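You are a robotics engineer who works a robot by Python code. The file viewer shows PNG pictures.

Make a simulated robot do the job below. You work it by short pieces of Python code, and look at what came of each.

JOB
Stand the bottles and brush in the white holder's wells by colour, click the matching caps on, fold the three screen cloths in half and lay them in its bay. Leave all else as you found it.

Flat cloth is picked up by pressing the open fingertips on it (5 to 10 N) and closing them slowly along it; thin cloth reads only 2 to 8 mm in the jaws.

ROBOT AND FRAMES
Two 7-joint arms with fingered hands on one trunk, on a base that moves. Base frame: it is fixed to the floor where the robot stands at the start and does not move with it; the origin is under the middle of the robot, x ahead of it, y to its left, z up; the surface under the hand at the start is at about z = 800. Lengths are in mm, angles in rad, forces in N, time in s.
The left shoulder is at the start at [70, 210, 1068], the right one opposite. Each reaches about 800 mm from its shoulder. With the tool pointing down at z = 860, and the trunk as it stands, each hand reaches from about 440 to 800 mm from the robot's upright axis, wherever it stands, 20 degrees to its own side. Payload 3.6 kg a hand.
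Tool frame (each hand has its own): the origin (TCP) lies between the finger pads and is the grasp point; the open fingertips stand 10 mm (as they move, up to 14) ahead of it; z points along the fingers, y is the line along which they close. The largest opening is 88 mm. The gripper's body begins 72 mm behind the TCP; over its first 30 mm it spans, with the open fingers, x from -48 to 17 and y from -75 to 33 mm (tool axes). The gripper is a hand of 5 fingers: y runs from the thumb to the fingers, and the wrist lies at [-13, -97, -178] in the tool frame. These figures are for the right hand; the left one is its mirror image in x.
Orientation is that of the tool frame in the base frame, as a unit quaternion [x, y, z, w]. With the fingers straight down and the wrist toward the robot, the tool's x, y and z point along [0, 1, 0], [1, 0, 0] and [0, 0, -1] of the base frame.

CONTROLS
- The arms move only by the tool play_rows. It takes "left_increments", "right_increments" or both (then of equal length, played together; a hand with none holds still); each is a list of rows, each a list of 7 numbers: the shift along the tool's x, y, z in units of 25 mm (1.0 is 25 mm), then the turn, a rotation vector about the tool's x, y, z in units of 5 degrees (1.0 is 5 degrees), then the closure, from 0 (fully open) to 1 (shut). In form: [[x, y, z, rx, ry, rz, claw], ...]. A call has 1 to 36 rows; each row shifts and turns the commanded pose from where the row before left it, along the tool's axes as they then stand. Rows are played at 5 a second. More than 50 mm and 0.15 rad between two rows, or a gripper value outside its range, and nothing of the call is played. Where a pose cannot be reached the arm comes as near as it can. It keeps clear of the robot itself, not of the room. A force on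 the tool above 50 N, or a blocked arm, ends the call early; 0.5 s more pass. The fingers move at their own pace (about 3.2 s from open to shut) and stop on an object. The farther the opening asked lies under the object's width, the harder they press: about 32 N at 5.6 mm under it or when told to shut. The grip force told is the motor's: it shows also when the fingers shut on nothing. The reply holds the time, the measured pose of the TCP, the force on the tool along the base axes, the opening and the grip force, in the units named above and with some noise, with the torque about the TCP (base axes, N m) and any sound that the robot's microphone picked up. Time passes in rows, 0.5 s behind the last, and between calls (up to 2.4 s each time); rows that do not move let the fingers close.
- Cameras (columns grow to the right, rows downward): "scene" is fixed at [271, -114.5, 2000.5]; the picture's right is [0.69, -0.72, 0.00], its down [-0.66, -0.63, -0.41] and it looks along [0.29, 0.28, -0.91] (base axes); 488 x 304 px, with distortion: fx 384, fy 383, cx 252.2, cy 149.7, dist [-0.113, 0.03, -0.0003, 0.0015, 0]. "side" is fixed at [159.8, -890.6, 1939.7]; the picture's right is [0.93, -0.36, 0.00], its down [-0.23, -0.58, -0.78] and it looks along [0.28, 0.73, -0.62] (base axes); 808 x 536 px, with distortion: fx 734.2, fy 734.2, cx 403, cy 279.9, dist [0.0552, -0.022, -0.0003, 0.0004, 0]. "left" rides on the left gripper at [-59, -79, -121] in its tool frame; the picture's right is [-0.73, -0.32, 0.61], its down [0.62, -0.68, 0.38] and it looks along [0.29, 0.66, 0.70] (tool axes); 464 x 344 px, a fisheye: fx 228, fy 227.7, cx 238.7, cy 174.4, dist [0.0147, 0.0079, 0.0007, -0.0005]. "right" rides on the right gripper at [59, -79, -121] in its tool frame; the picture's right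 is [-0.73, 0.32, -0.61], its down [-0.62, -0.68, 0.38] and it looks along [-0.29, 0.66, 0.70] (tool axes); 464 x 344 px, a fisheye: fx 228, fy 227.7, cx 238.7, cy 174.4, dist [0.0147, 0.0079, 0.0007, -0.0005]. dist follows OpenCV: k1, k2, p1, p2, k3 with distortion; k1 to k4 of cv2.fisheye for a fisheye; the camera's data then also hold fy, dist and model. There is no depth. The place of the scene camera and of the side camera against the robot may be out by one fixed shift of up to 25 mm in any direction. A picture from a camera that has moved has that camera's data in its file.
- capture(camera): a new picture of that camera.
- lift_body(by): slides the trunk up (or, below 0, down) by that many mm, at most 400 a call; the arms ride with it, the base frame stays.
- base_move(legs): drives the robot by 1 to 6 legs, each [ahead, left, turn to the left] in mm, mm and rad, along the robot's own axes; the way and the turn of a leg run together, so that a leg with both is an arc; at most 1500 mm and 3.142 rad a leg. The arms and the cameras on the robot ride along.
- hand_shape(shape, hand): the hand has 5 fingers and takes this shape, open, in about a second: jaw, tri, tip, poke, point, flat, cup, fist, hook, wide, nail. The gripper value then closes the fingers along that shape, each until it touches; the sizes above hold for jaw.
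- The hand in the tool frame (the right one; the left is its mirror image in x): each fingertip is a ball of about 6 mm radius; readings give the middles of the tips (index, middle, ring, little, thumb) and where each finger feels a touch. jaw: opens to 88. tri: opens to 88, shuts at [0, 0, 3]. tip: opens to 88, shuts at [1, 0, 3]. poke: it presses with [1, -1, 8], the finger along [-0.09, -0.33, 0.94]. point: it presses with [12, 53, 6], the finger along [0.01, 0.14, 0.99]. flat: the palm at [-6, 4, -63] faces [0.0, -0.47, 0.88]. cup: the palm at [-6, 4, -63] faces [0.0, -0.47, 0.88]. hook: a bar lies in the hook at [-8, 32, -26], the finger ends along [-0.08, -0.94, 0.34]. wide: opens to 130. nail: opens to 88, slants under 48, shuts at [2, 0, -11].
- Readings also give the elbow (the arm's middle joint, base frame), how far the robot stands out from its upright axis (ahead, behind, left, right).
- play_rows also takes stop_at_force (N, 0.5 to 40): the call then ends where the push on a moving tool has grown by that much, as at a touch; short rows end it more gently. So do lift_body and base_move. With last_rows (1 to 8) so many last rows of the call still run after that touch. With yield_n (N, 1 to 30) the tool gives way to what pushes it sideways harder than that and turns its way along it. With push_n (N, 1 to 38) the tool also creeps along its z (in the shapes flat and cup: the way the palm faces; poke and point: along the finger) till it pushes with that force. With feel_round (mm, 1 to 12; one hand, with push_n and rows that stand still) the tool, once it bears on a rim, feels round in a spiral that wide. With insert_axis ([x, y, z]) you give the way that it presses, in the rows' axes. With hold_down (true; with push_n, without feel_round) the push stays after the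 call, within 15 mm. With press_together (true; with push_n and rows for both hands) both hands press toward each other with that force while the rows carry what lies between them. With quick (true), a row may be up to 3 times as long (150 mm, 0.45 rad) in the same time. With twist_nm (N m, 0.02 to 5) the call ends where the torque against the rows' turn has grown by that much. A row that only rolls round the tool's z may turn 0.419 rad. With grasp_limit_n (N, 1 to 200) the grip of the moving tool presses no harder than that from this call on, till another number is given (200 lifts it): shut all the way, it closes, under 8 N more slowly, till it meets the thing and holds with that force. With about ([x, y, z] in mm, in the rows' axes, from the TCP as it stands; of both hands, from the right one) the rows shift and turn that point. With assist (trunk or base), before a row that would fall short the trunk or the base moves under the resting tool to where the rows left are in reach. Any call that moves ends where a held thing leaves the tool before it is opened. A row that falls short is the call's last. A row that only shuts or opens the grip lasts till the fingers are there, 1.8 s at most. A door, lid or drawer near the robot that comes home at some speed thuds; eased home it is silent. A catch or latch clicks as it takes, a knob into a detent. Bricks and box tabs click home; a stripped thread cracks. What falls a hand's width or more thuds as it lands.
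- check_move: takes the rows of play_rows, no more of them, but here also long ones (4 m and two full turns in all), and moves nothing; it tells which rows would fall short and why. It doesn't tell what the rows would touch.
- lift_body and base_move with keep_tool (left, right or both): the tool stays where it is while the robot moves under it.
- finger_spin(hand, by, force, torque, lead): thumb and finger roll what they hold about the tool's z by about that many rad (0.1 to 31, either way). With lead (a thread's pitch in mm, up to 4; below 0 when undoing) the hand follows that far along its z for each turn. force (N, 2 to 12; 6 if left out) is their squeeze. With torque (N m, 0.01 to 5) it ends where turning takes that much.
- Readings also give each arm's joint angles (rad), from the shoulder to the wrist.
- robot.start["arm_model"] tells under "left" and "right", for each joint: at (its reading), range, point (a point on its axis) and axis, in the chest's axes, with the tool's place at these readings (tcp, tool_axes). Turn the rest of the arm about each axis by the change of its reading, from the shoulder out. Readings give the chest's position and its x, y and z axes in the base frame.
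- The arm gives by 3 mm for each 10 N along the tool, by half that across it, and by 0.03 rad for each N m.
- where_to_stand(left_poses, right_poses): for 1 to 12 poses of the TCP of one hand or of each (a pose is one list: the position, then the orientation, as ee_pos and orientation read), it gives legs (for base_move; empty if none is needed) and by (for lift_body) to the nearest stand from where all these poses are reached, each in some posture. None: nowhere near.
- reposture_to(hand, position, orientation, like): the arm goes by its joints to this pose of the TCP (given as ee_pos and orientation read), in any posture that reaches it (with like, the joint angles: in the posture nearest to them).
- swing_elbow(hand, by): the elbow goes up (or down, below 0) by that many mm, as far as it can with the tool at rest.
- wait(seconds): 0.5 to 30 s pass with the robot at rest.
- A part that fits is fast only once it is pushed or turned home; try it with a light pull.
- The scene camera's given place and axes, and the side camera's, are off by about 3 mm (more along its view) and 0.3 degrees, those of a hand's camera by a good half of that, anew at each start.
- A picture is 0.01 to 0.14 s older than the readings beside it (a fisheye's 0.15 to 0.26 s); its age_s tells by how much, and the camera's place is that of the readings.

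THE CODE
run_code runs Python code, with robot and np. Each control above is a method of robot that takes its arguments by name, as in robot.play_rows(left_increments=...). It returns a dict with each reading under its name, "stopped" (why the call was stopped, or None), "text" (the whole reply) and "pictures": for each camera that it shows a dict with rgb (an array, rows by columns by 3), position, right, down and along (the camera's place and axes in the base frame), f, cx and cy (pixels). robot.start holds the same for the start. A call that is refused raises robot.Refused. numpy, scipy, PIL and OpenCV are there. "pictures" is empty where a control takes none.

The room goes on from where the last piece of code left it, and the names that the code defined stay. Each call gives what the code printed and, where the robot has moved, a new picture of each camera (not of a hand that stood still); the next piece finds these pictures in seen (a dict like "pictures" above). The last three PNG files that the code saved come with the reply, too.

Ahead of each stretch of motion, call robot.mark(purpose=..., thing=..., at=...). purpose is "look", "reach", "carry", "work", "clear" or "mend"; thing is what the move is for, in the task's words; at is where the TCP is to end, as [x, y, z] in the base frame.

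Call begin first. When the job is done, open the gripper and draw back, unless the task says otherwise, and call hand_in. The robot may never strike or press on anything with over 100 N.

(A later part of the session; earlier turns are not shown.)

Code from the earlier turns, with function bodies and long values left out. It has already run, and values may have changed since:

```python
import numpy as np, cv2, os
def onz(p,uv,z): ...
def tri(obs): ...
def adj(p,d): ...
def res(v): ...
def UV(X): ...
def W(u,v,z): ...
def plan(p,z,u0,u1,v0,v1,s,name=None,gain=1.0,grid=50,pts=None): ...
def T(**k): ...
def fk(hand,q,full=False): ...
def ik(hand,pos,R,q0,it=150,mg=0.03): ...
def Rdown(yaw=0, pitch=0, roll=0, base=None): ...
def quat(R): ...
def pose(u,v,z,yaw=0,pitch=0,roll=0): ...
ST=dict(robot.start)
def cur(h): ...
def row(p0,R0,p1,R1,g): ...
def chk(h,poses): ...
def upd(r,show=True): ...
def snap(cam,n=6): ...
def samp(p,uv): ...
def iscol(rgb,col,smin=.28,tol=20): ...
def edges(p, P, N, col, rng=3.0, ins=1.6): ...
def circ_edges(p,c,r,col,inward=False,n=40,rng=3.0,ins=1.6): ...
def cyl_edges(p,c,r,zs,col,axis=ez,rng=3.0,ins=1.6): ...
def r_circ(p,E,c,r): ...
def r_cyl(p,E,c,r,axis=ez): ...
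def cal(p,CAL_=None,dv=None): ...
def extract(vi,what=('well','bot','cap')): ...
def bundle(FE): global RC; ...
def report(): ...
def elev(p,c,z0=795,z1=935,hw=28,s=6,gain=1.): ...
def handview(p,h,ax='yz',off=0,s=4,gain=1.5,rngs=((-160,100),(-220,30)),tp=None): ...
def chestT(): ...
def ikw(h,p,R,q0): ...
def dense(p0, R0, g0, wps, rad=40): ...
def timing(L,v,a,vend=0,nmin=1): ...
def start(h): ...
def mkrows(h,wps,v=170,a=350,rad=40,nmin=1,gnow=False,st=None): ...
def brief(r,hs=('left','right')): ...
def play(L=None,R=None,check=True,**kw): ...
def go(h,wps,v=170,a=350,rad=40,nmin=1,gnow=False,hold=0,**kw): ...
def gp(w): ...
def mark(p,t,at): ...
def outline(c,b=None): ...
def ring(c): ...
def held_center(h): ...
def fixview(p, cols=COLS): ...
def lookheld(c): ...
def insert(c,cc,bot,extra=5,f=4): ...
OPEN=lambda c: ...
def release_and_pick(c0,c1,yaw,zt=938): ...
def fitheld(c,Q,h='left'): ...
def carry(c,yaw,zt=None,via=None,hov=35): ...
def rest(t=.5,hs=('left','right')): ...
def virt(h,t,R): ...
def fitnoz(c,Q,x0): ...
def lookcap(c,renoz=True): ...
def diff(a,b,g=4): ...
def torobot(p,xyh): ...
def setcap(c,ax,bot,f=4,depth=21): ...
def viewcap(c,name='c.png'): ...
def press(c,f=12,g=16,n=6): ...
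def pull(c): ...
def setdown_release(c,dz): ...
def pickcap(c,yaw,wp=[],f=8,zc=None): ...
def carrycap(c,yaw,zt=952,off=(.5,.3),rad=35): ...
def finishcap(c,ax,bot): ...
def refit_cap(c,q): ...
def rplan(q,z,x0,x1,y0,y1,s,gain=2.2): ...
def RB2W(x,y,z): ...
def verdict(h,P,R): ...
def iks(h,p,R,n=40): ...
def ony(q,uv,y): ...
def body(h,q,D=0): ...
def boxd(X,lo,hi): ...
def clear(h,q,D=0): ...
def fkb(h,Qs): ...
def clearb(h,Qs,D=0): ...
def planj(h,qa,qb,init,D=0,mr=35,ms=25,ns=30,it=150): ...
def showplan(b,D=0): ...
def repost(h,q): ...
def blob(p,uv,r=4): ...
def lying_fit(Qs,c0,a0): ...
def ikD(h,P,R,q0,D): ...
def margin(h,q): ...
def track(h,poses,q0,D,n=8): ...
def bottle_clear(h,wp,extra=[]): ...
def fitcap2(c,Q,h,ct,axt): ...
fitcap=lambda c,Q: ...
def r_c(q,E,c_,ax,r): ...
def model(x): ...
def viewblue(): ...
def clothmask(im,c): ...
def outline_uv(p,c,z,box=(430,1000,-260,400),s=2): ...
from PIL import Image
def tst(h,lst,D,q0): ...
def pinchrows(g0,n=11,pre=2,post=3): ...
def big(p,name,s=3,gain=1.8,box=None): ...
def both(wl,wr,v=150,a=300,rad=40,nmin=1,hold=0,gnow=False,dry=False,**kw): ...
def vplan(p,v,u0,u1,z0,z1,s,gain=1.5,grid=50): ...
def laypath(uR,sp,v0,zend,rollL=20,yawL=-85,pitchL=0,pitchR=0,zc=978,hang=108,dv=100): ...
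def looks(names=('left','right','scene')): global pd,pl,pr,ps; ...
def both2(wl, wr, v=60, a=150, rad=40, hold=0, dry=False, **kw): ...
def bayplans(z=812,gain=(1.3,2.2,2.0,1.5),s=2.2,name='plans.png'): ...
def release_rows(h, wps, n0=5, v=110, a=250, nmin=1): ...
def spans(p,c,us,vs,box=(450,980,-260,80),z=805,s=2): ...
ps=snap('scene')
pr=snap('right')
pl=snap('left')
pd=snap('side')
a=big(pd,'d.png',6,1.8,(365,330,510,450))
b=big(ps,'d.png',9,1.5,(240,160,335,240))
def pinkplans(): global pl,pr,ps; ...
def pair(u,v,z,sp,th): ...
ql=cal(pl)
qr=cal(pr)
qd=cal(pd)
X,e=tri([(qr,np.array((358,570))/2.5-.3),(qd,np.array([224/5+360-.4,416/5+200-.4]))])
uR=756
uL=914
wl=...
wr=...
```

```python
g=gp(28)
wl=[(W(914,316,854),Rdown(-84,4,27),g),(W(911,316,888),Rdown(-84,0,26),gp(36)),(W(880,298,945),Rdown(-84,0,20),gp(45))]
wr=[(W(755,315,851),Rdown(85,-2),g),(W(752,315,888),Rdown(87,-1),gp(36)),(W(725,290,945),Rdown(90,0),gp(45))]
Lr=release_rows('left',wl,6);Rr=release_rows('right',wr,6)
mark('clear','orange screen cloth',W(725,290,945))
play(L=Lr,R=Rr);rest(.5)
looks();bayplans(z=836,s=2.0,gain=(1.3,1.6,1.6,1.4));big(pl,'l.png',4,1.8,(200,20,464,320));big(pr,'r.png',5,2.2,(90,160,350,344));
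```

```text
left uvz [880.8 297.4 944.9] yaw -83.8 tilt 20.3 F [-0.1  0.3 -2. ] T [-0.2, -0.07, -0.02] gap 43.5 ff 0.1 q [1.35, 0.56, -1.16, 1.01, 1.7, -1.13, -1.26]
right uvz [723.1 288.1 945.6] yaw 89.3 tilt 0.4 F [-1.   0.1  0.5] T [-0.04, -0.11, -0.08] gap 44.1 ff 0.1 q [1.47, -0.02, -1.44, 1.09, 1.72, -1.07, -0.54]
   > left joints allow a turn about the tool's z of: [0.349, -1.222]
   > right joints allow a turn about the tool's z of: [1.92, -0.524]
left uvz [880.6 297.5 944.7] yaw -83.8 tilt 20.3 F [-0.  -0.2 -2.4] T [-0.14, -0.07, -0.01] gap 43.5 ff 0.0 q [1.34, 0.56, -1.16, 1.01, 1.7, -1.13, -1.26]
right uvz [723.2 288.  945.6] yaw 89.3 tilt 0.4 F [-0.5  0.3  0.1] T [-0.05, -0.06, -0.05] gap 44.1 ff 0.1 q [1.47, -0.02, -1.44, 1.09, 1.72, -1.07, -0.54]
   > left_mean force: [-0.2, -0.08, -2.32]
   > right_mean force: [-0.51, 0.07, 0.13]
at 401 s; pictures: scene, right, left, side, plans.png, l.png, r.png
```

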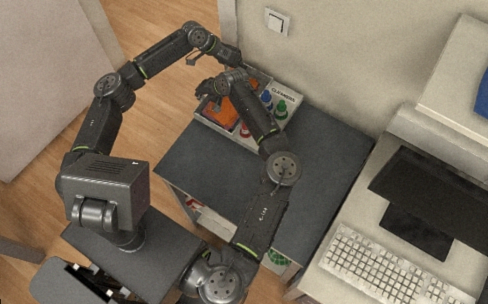

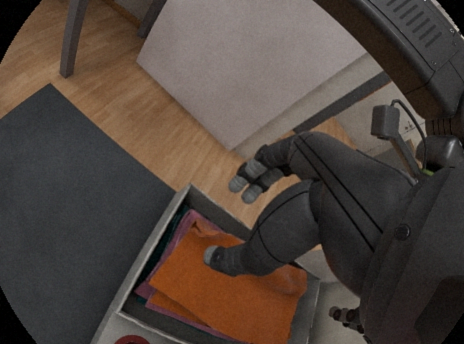

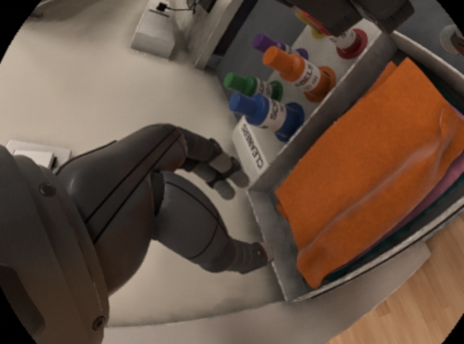

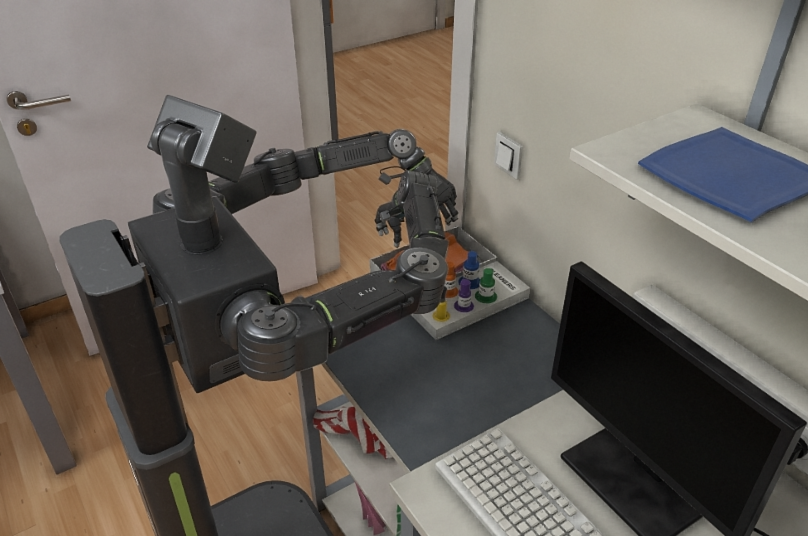

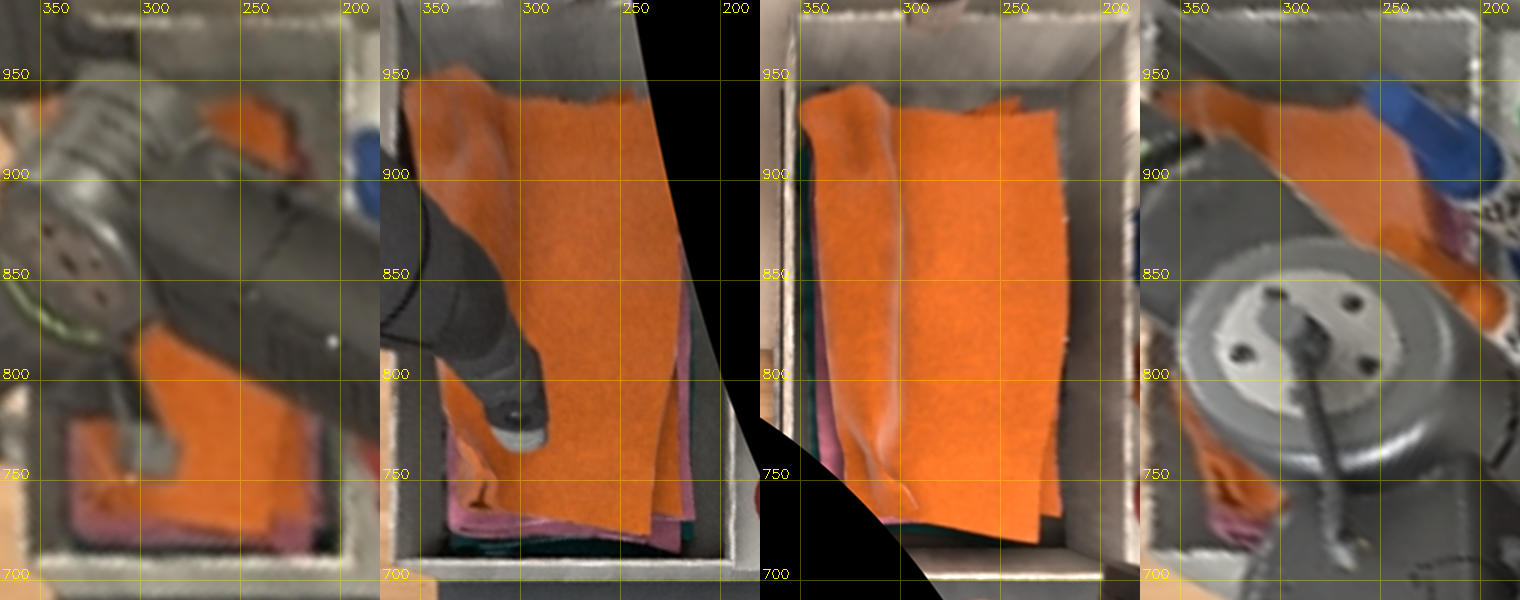

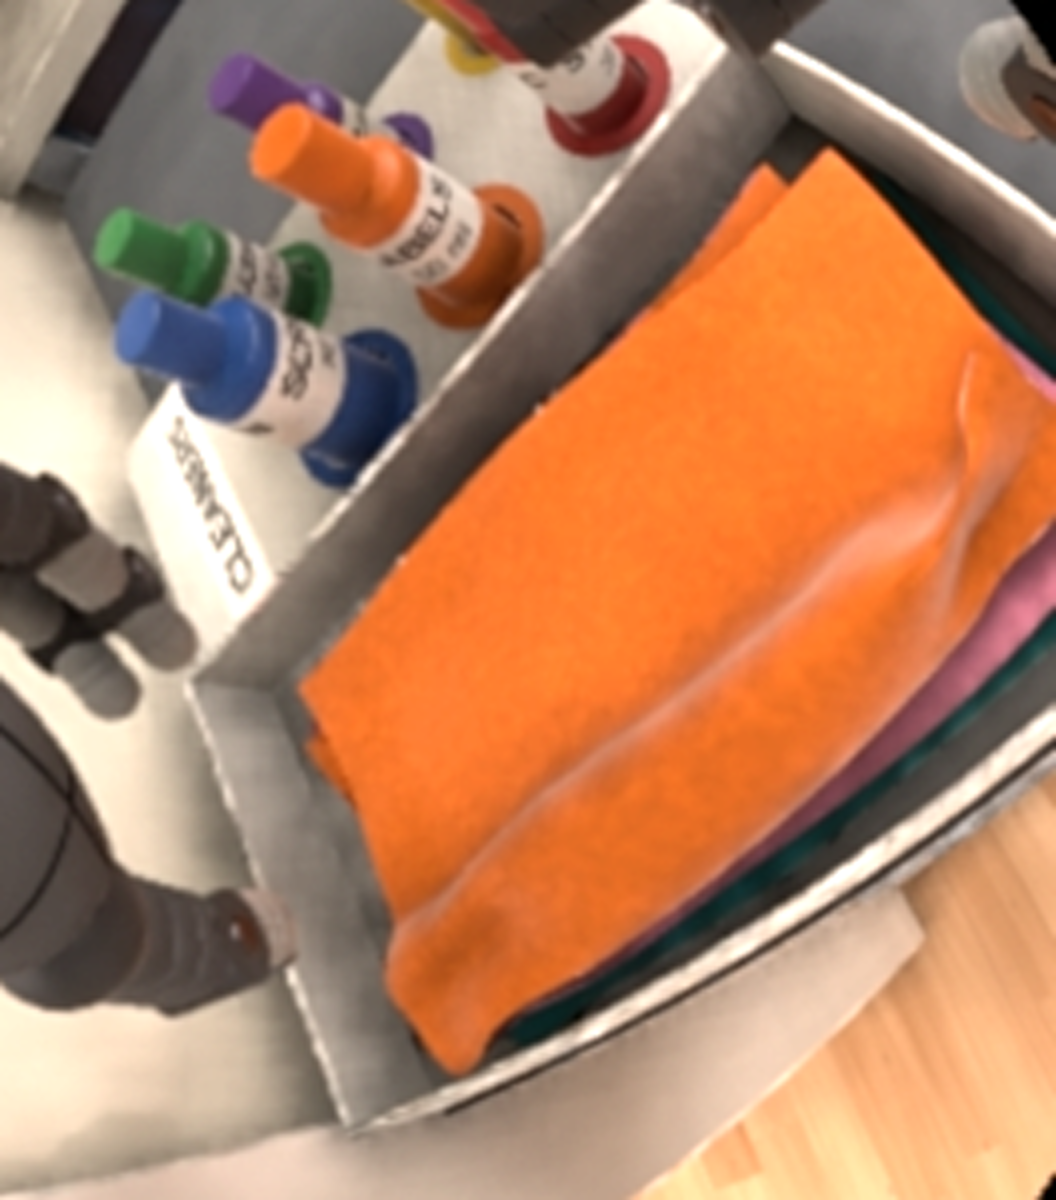

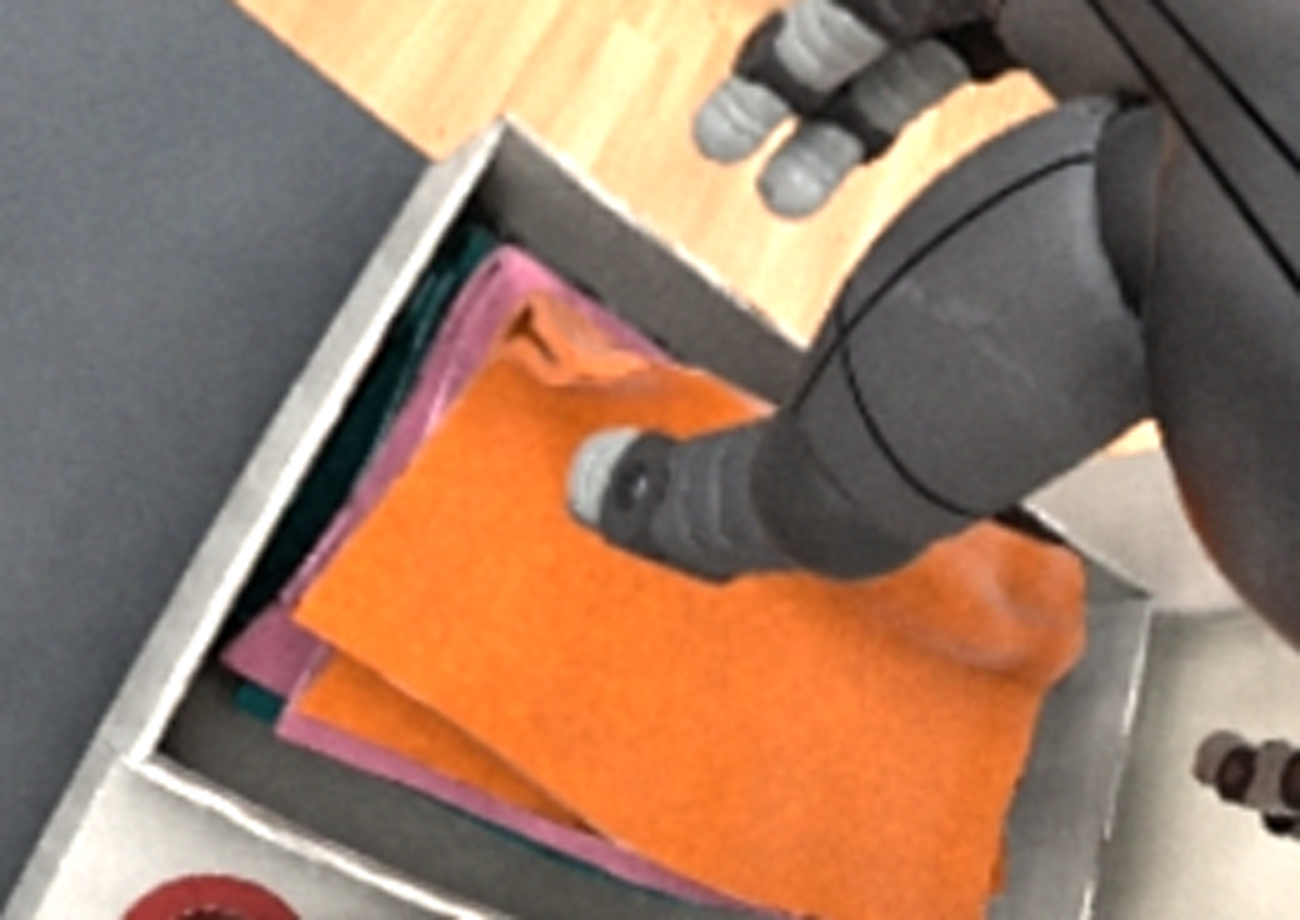

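```python
ql=cal(pl);qs=cal(ps);qr=cal(pr);qd=cal(pd)
Lp=lambda k:np.array(k)/4+[200-.38,20-.38];Rp=lambda k:np.array(k)/5+[90-.4,160-.4]
for nm,a_,b_ in(('top near corner',(830,146),(292,617)),('bottom near corner',(767,163),(298,715)),('tuft tip',(975,352),(552,385)),('far fold end',(452,1075),(1075,552)),('far bump',(388,975),(1080,640))):
    X,e=tri([(ql,Lp(a_)),(qr,Rp(b_))]);print(nm,UV(X),e.round(1))
big(pr,'r.png',14,2.2,(170,195,250,260));big(pl,'l.png',12,1.9,(400,80,464,190));big(pd,'d.png',14,1.9,(365,225,485,290));
```

```text
top near corner [720.6 235.1 841.9] [-0.7  0.2 -0.3 -0.7]
bottom near corner [732.3 219.  834.9] [-1.4  0.4 -0.6 -1.2]
tuft tip [741.  301.  861.4] [-0.4  0.1 -0.2 -0.5]
far fold end [928.4 351.4 848.3] [0.1 0.  0.1 0.1]
far bump [929.4 321.4 855.9] [-0.1  0.  -0.1 -0.1]
at 401 s; pictures: r.png, l.png, d.png
```

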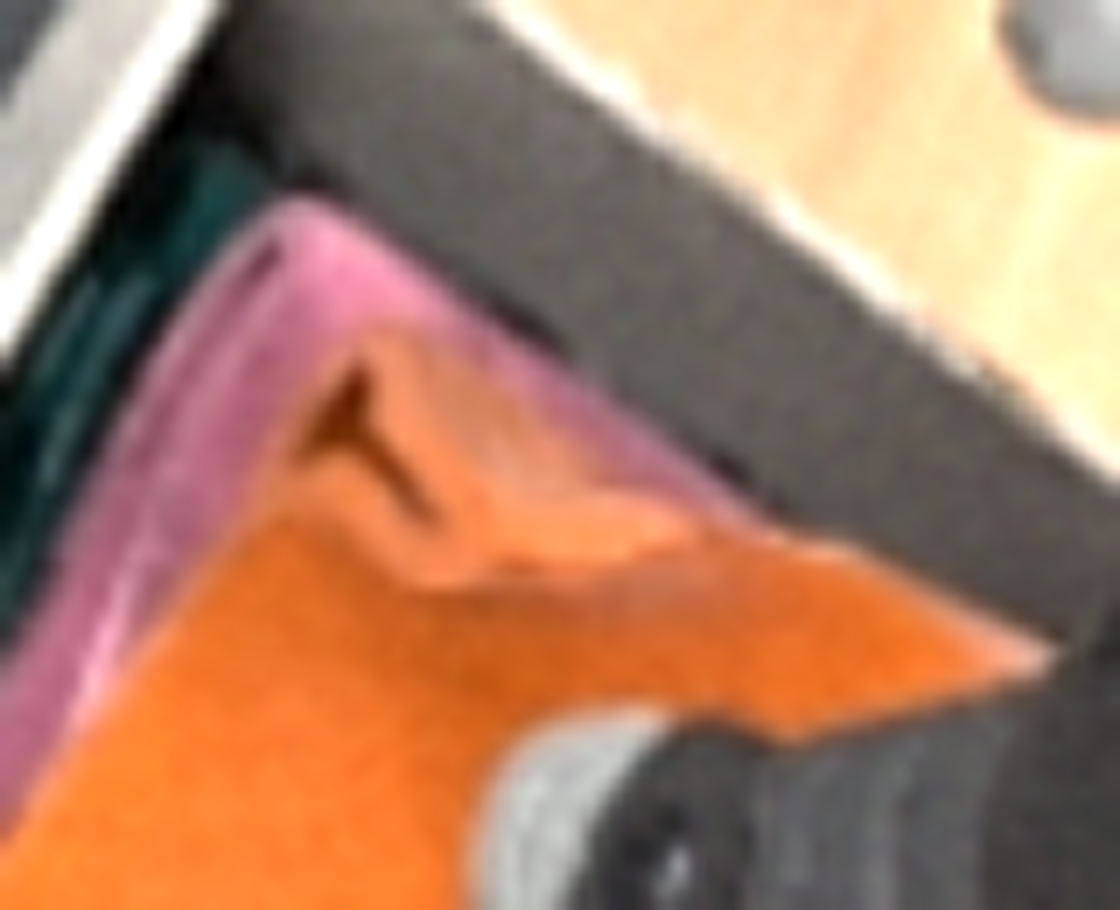

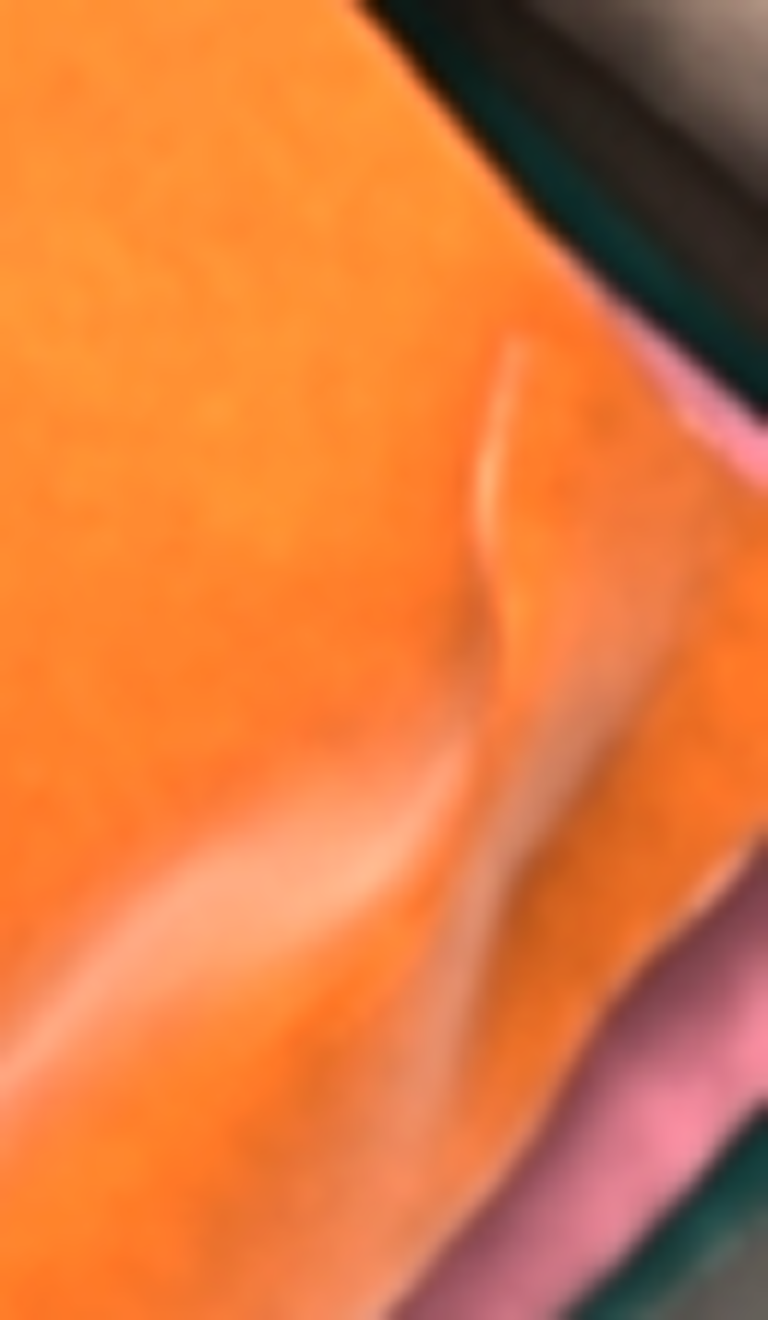

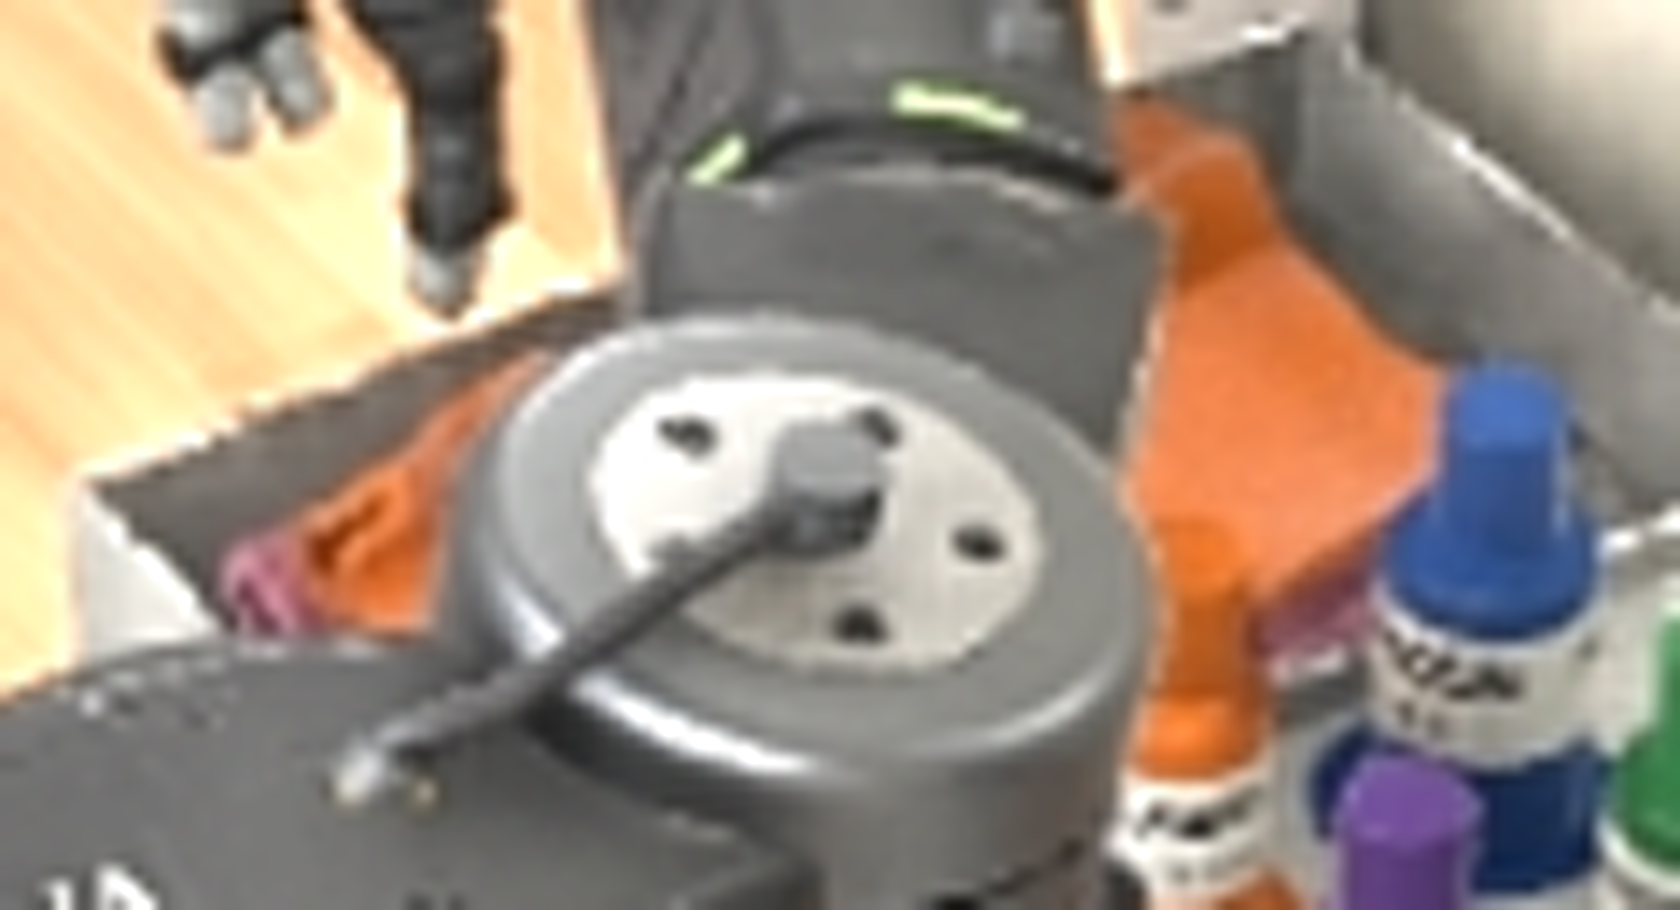

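```python
def thumbpose(vt,zt,gap,pitch,u=751):
    # TCP pose that puts the thumb tip's middle at (u,vt,zt)
    R=Rdown(88,pitch);return W(u,vt,zt)-R@np.array([0,-(gap/2+6),3.]),R
P0,R0=thumbpose(262,841,12,10)
print(UV(P0))
mark('work','orange screen cloth',P0)
go('right',[(P0+[0,0,45],R0,gp(12),20),(P0,R0,gp(12))],v=100,a=250,gnow=True,nmin=8)
rows=[];p,R=cur('right')
for gap in np.linspace(12,60,11)[1:]:
    p1,R1=thumbpose(262,841,gap,10-3*(gap-12)/48);rows.append(row(p,R,p1,R1,gp(gap)));p,R=p1,R1
for pt,zt in((4,840),(1,839),(-2,838),(-2,838),(-2,838),(-2,838)):
    p1,R1=thumbpose(262,zt,60,pt);rows.append(row(p,R,p1,R1,gp(60)));p,R=p1,R1
mark('work','orange screen cloth',p)
play(R=rows,stop_at_force=5)
pr=snap('right');pl=snap('left');big(pr,'r.png',2.5,2.2);big(pl,'l.png',2.5,1.7);
```

```text
[751.4 273.3 846. ]
right uvz [751.3 273.8 845.7] yaw 88.5 tilt 10.0 F [-1.1 -0.1  0.7] T [-0.05, -0.13, -0.08] gap 11.1 ff 0.0 q [1.22, 0.01, -1.38, 0.94, 1.78, -0.89, -0.88]
   > right joints allow a turn about the tool's z of: [0.349, -0.349]
right uvz [752.9 298.6 840. ] yaw 88.0 tilt 2.0 F [0.7 0.9 1. ] T [-0.09, 0.13, 0.04] gap 61.0 ff 18.7 q [1.32, -0.22, -1.5, 0.65, 1.76, -0.99, -0.83]
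   > left_mean force: [0.2, -0.04, -2.15]
   > right_mean force: [0.73, 0.46, 0.99]
   > right joints allow a turn about the tool's z of: [1.745, 0.0]
at 407 s; pictures: scene, right, side, r.png, l.png
```

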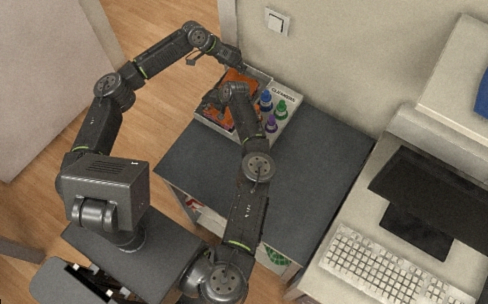

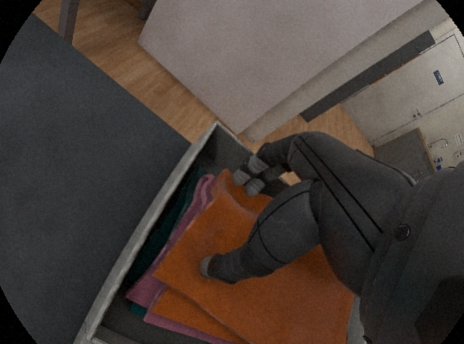

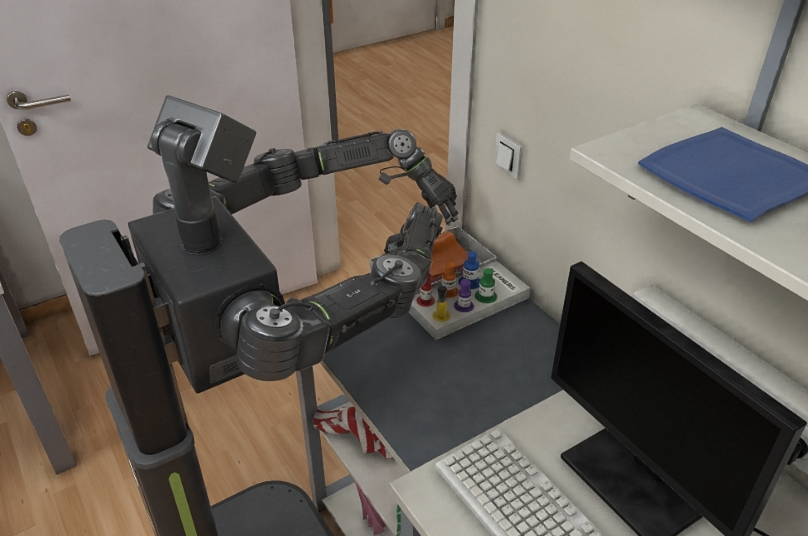

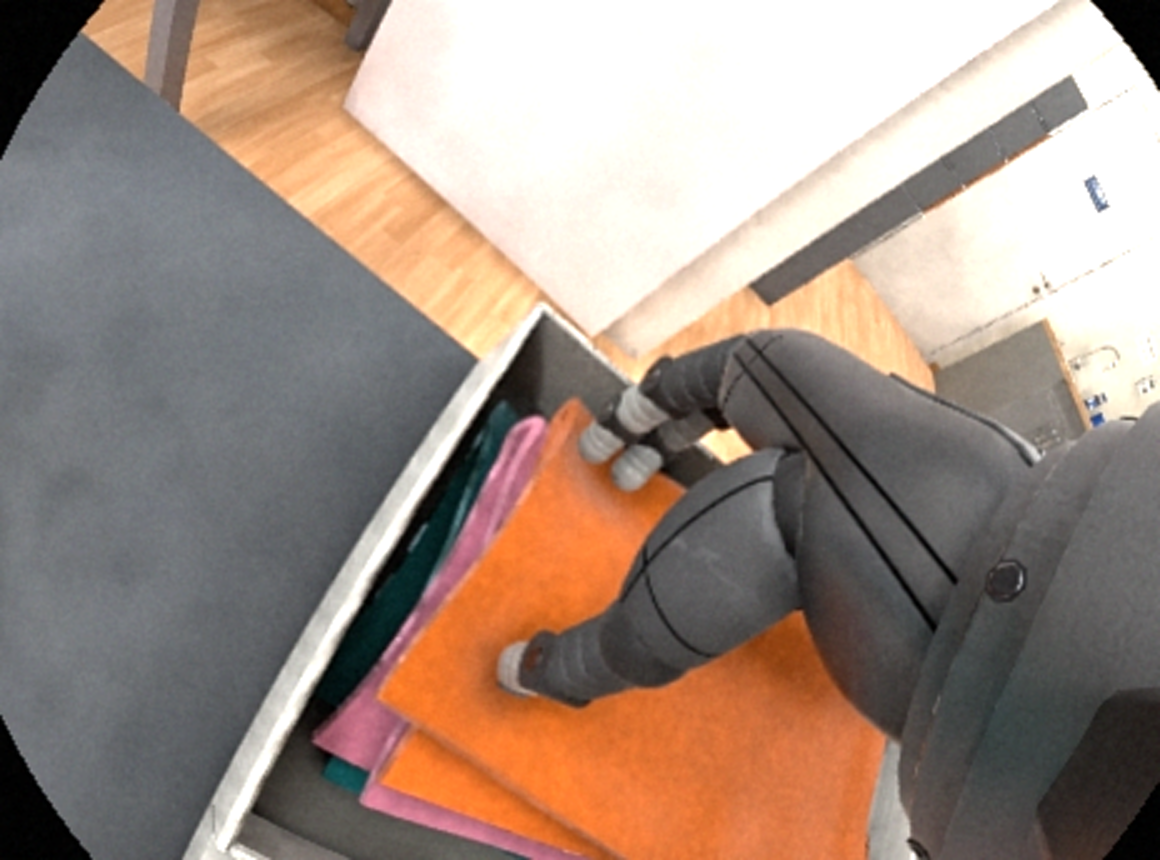

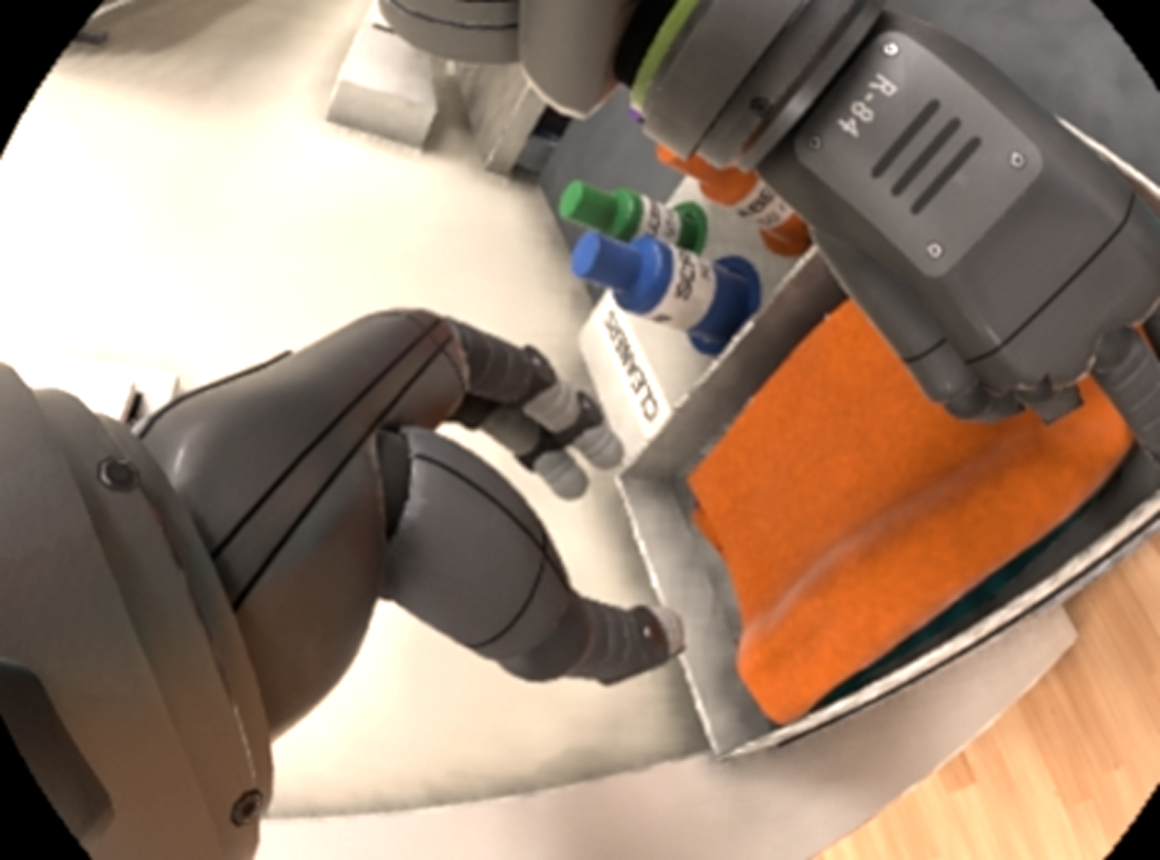

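```python
p,R=cur('right')
mark('clear','orange screen cloth',W(690,275,945))
go('right',[(W(752,296,880),R,gp(60),25),(W(690,275,945),Rdown(85),gp(70))],v=120,a=250,hold=2)
looks();bayplans(z=840,s=2.0,gain=(1.3,1.6,1.6,1.4));big(pl,'l.png',4,1.8,(200,20,464,320));big(pr,'r.png',5,2.2,(110,160,370,344));
```

```text
right uvz [688.9 274.  944.7] yaw 85.1 tilt 0.1 F [ 0.8  0.5 -1. ] T [0.0, 0.12, 0.03] gap 70.3 ff 0.0 q [1.51, 0.11, -1.53, 1.38, 1.66, -0.96, -0.27]
   > left_mean force: [0.32, -0.33, -2.27]
   > right_mean force: [0.57, 0.4, -0.42]
   > right joints allow a turn about the tool's z of: [1.92, -0.698]
at 410 s; pictures: scene, right, side, plans.png, l.png, r.png
```

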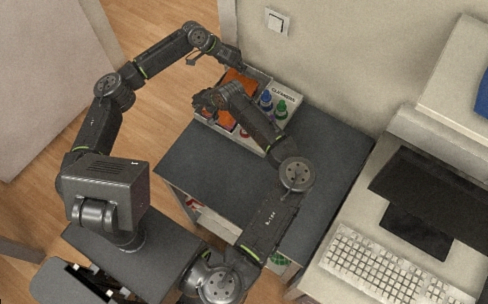

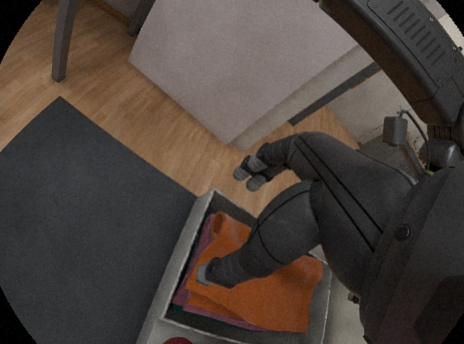

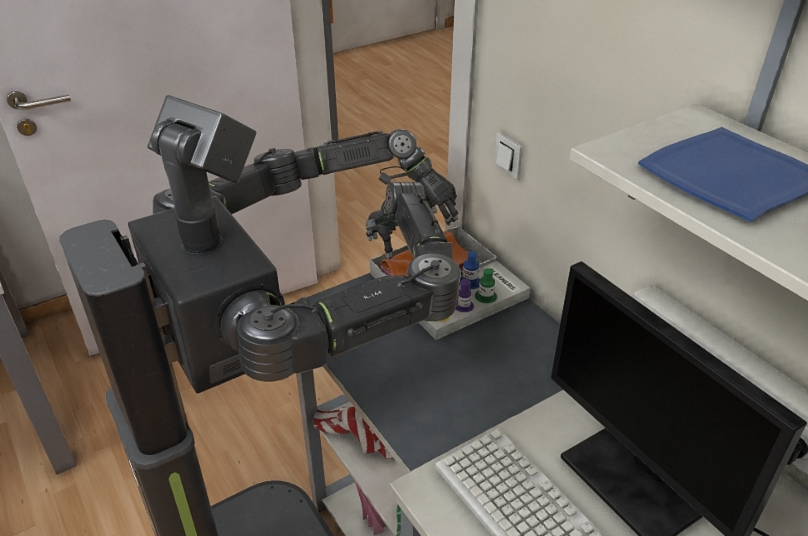

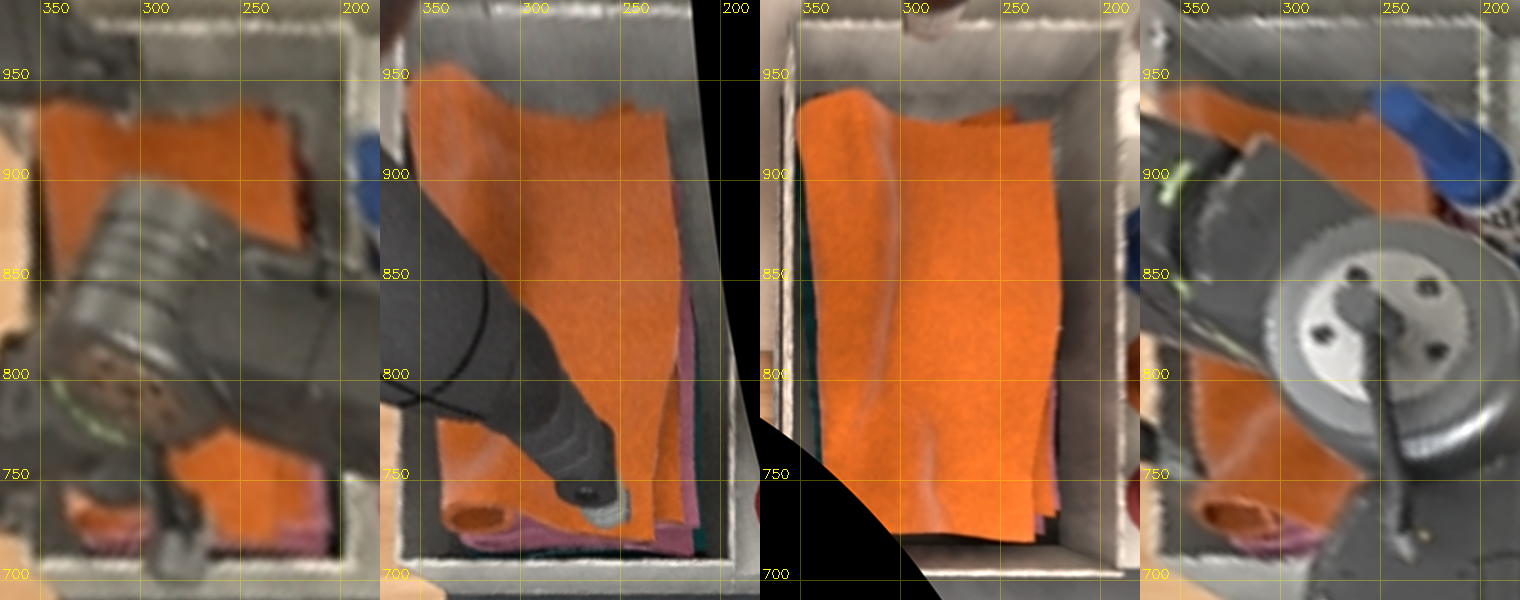

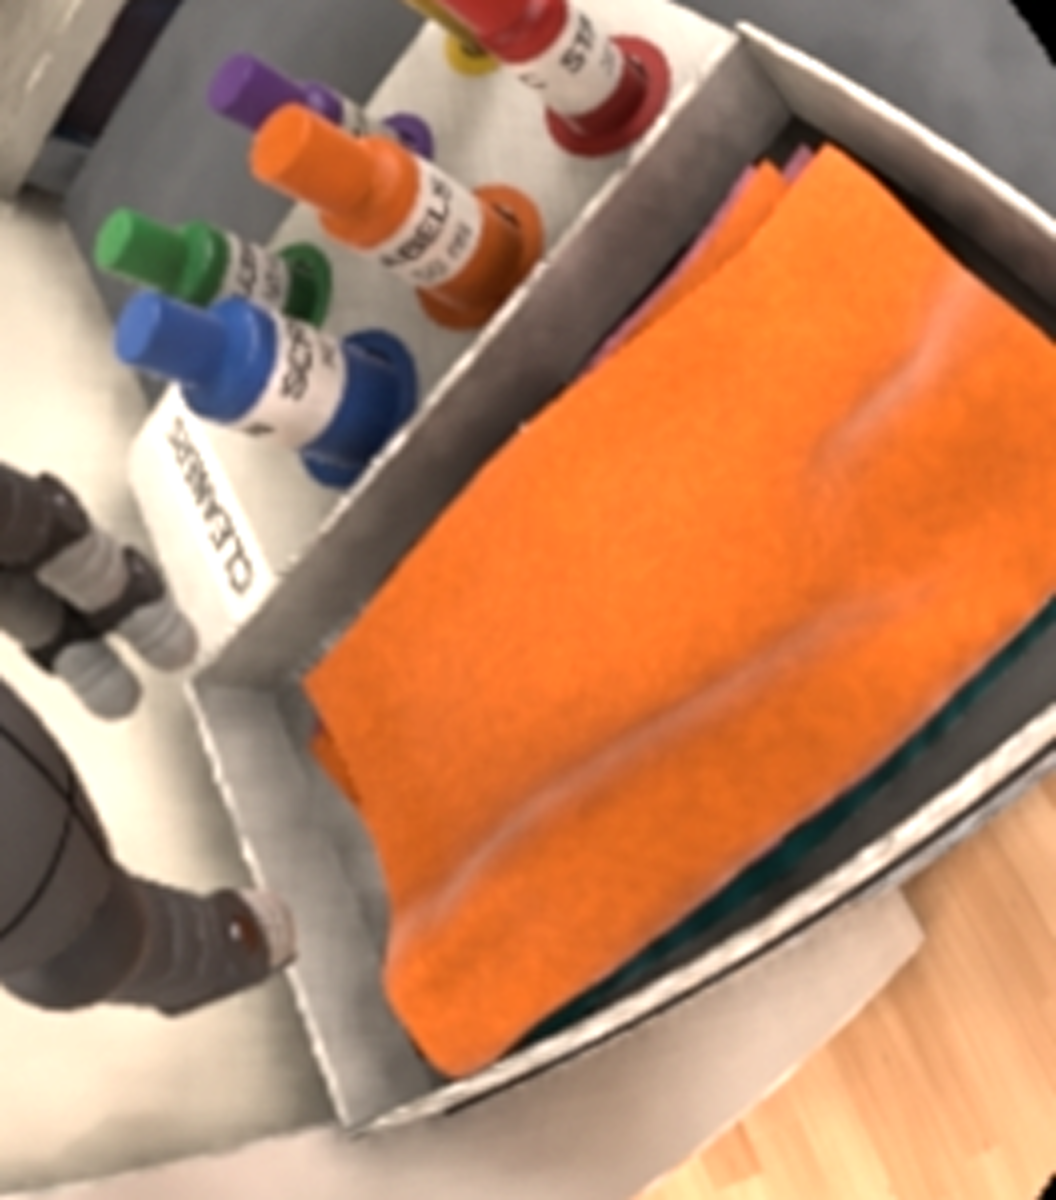

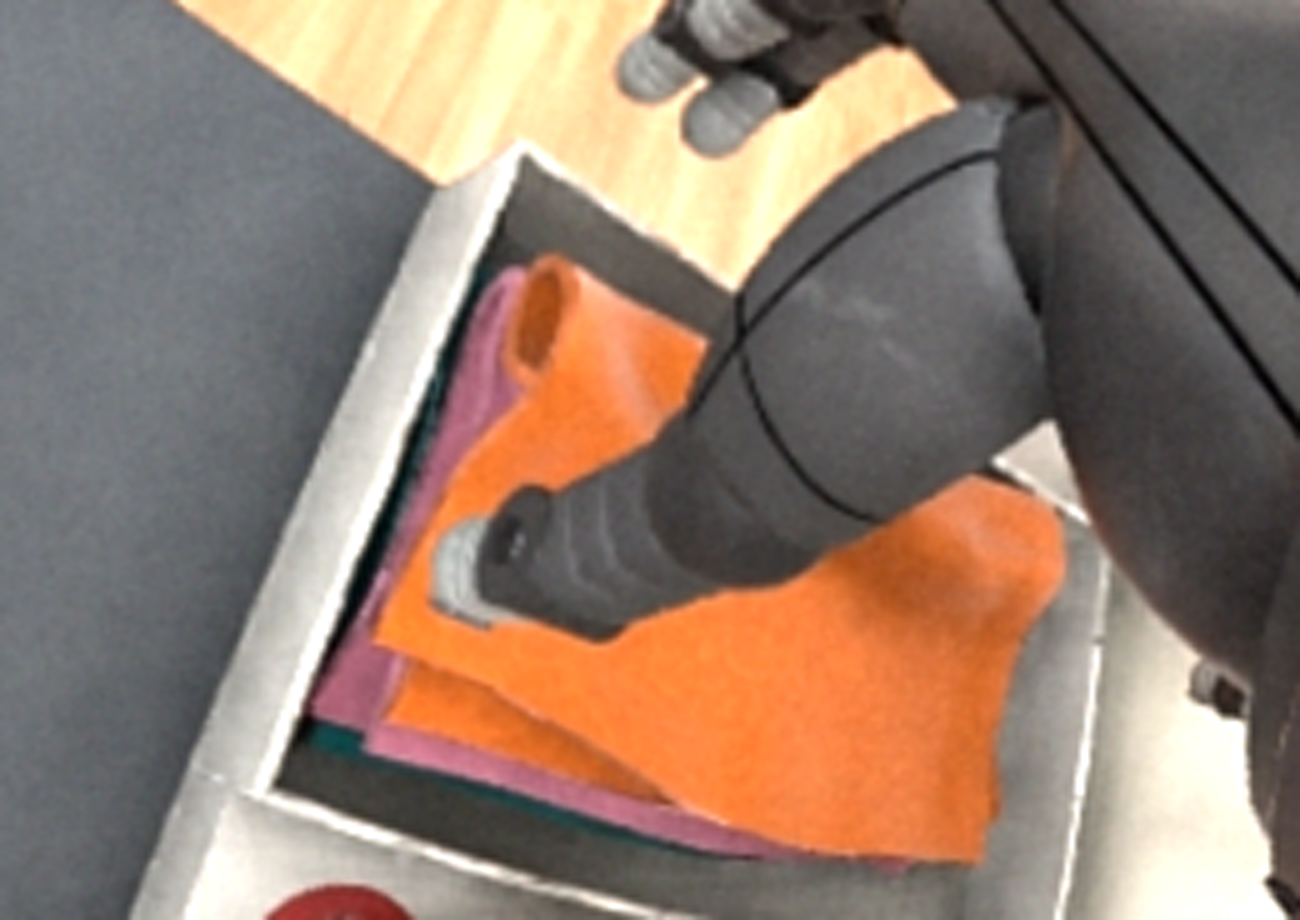

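```python
wr=[(W(620,190,975),Rdown(75),0),(W(530,-20,985),Rdown(55),0)]
wl=[(W(790,335,975),Rdown(-75,0,12),0),(W(600,370,985),Rdown(-55),0)]
print(bottle_clear('left',wl).min(),bottle_clear('right',wr).min())
mark('clear','white holder',W(530,-20,985))
both2(wl,wr,v=150,a=250,rad=50,hold=1)
rest(1.0)
ps=snap('scene',10);pd=snap('side',10);pl=snap('left');pr=snap('right')
big(ps,'s.png',11,1.25,(185,50,315,165));big(pd,'d.png',9,1.4,(360,215,540,345))
a=plan(cal(ps),836,690,990,50,370,2.4,gain=1.2);b=plan(cal(pd),836,690,990,50,370,2.4,gain=1.3)
Image.fromarray(np.hstack([a,b])).save('plans.png')
```

```text
94.0 89.0
NOT PLAYED right hand would fall short: row 13, 14, 15 (row 13: joint 4 at its end (1 is at the shoulder); short by 15.0 mm and 0.017 rad; the last pose is in reach with the trunk moved by -100.0 mm; with assist the robot looks for a place from which the rows are in reach)
left fingertips at the last pose, as now bent (base frame): [[530.0, 457.0, 983.0], [540.0, 468.0, 982.0], [525.0, 501.0, 1033.0], [531.0, 509.0, 1038.0], [494.0, 502.0, 984.0]]
right fingertips at the last pose, as now bent (base frame): [[532.0, 127.0, 980.0], [545.0, 121.0, 981.0], [538.0, 72.0, 1029.0], [547.0, 67.0, 1035.0], [505.0, 48.0, 981.0]]
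Traceback (most recent call last):
  File "code144", line 6, in <module>
    both2(wl,wr,v=150,a=250,rad=50,hold=1)
    ~~~~~^^^^^^^^^^^^^^^^^^^^^^^^^^^^^^^^^
  File "code106", line 18, in both2
    return play(L=out[0],R=out[1],**kw)
  File "code15", line 51, in play
    if 'fall short' in t or 'every row is in reach' not in t: print('NOT PLAYED',t);raise RuntimeError('reach')
                                                                                    ^^^^^^^^^^^^^^^^^^^^^^^^^^^
RuntimeError: reach
at 410 s; pictures: scene, side
```

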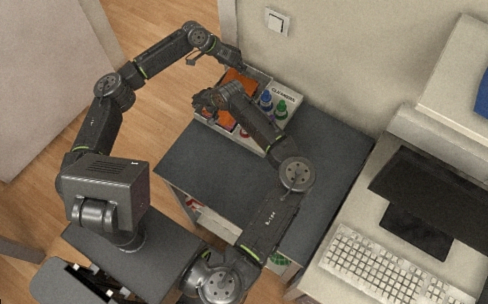

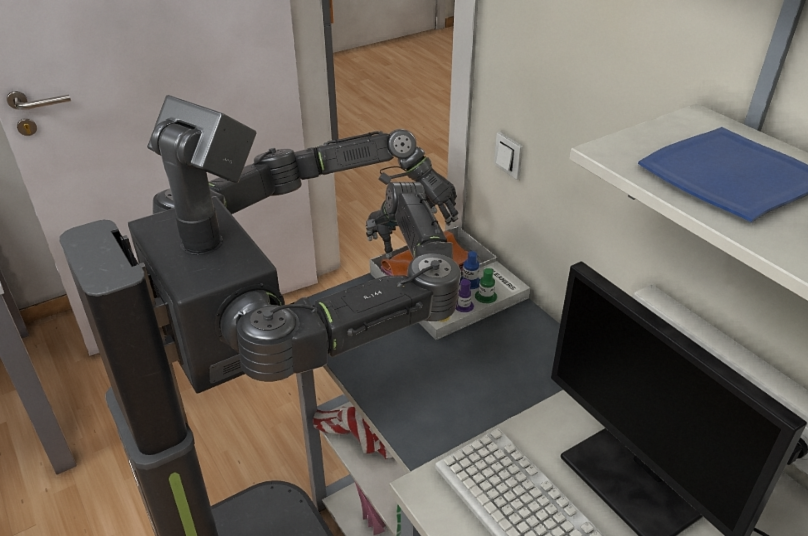

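```python
wr=[(W(630,190,965),Rdown(82),0),(W(545,-20,965),Rdown(80),0)]
wl=[(W(790,335,975),Rdown(-78,0,12),0),(W(590,370,975),Rdown(-70),0)]
mark('clear','white holder',W(545,-20,965))
both2(wl,wr,v=150,a=250,rad=50,hold=1)
rest(1.0)
ps=snap('scene',10);pd=snap('side',10);pl=snap('left');pr=snap('right')
big(ps,'s.png',9,1.25,(185,50,315,165));big(pd,'d.png',8,1.4,(360,215,540,345))
a=plan(cal(ps),836,690,990,50,370,2.4,gain=1.2);b=plan(cal(pd),836,690,990,50,370,2.4,gain=1.3)
Image.fromarray(np.hstack([a,b])).save('plans.png')
```

```text
left uvz [589.6 369.6 976.1] yaw -70.2 tilt 0.1 F [ 0.4 -0.6 -0.6] T [0.03, 0.04, -0.05] gap 83.0 ff 0.0 q [1.22, 1.46, -1.14, 2.18, 1.92, -1.1, -0.57]
right uvz [543.2 -19.6 963.9] yaw 79.6 tilt 0.4 F [1.2 0.5 0. ] T [-0.01, 0.15, 0.05] gap 87.4 ff 0.1 q [1.55, 1.25, -1.53, 2.4, 1.76, -0.96, -0.31]
   > left joints allow a turn about the tool's z of: [0.698, -0.873]
   > right joints allow a turn about the tool's z of: [0.349, -2.793]
left uvz [589.5 369.7 976. ] yaw -70.2 tilt 0.2 F [ 0.7 -0.2 -0.5] T [-0.02, 0.07, -0.06] gap 83.0 ff 0.0 q [1.22, 1.46, -1.14, 2.18, 1.92, -1.1, -0.57]
right uvz [543.2 -19.5 963.8] yaw 79.6 tilt 0.4 F [1.4 0.2 0.1] T [0.0, 0.16, 0.06] gap 87.4 ff 0.1 q [1.55, 1.25, -1.53, 2.4, 1.76, -0.96, -0.31]
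   > left_mean force: [0.7, -0.26, -0.55]
   > right_mean force: [1.21, 0.45, -0.05]
at 415 s; pictures: scene, right, left, side, s.png, d.png, plans.png
```

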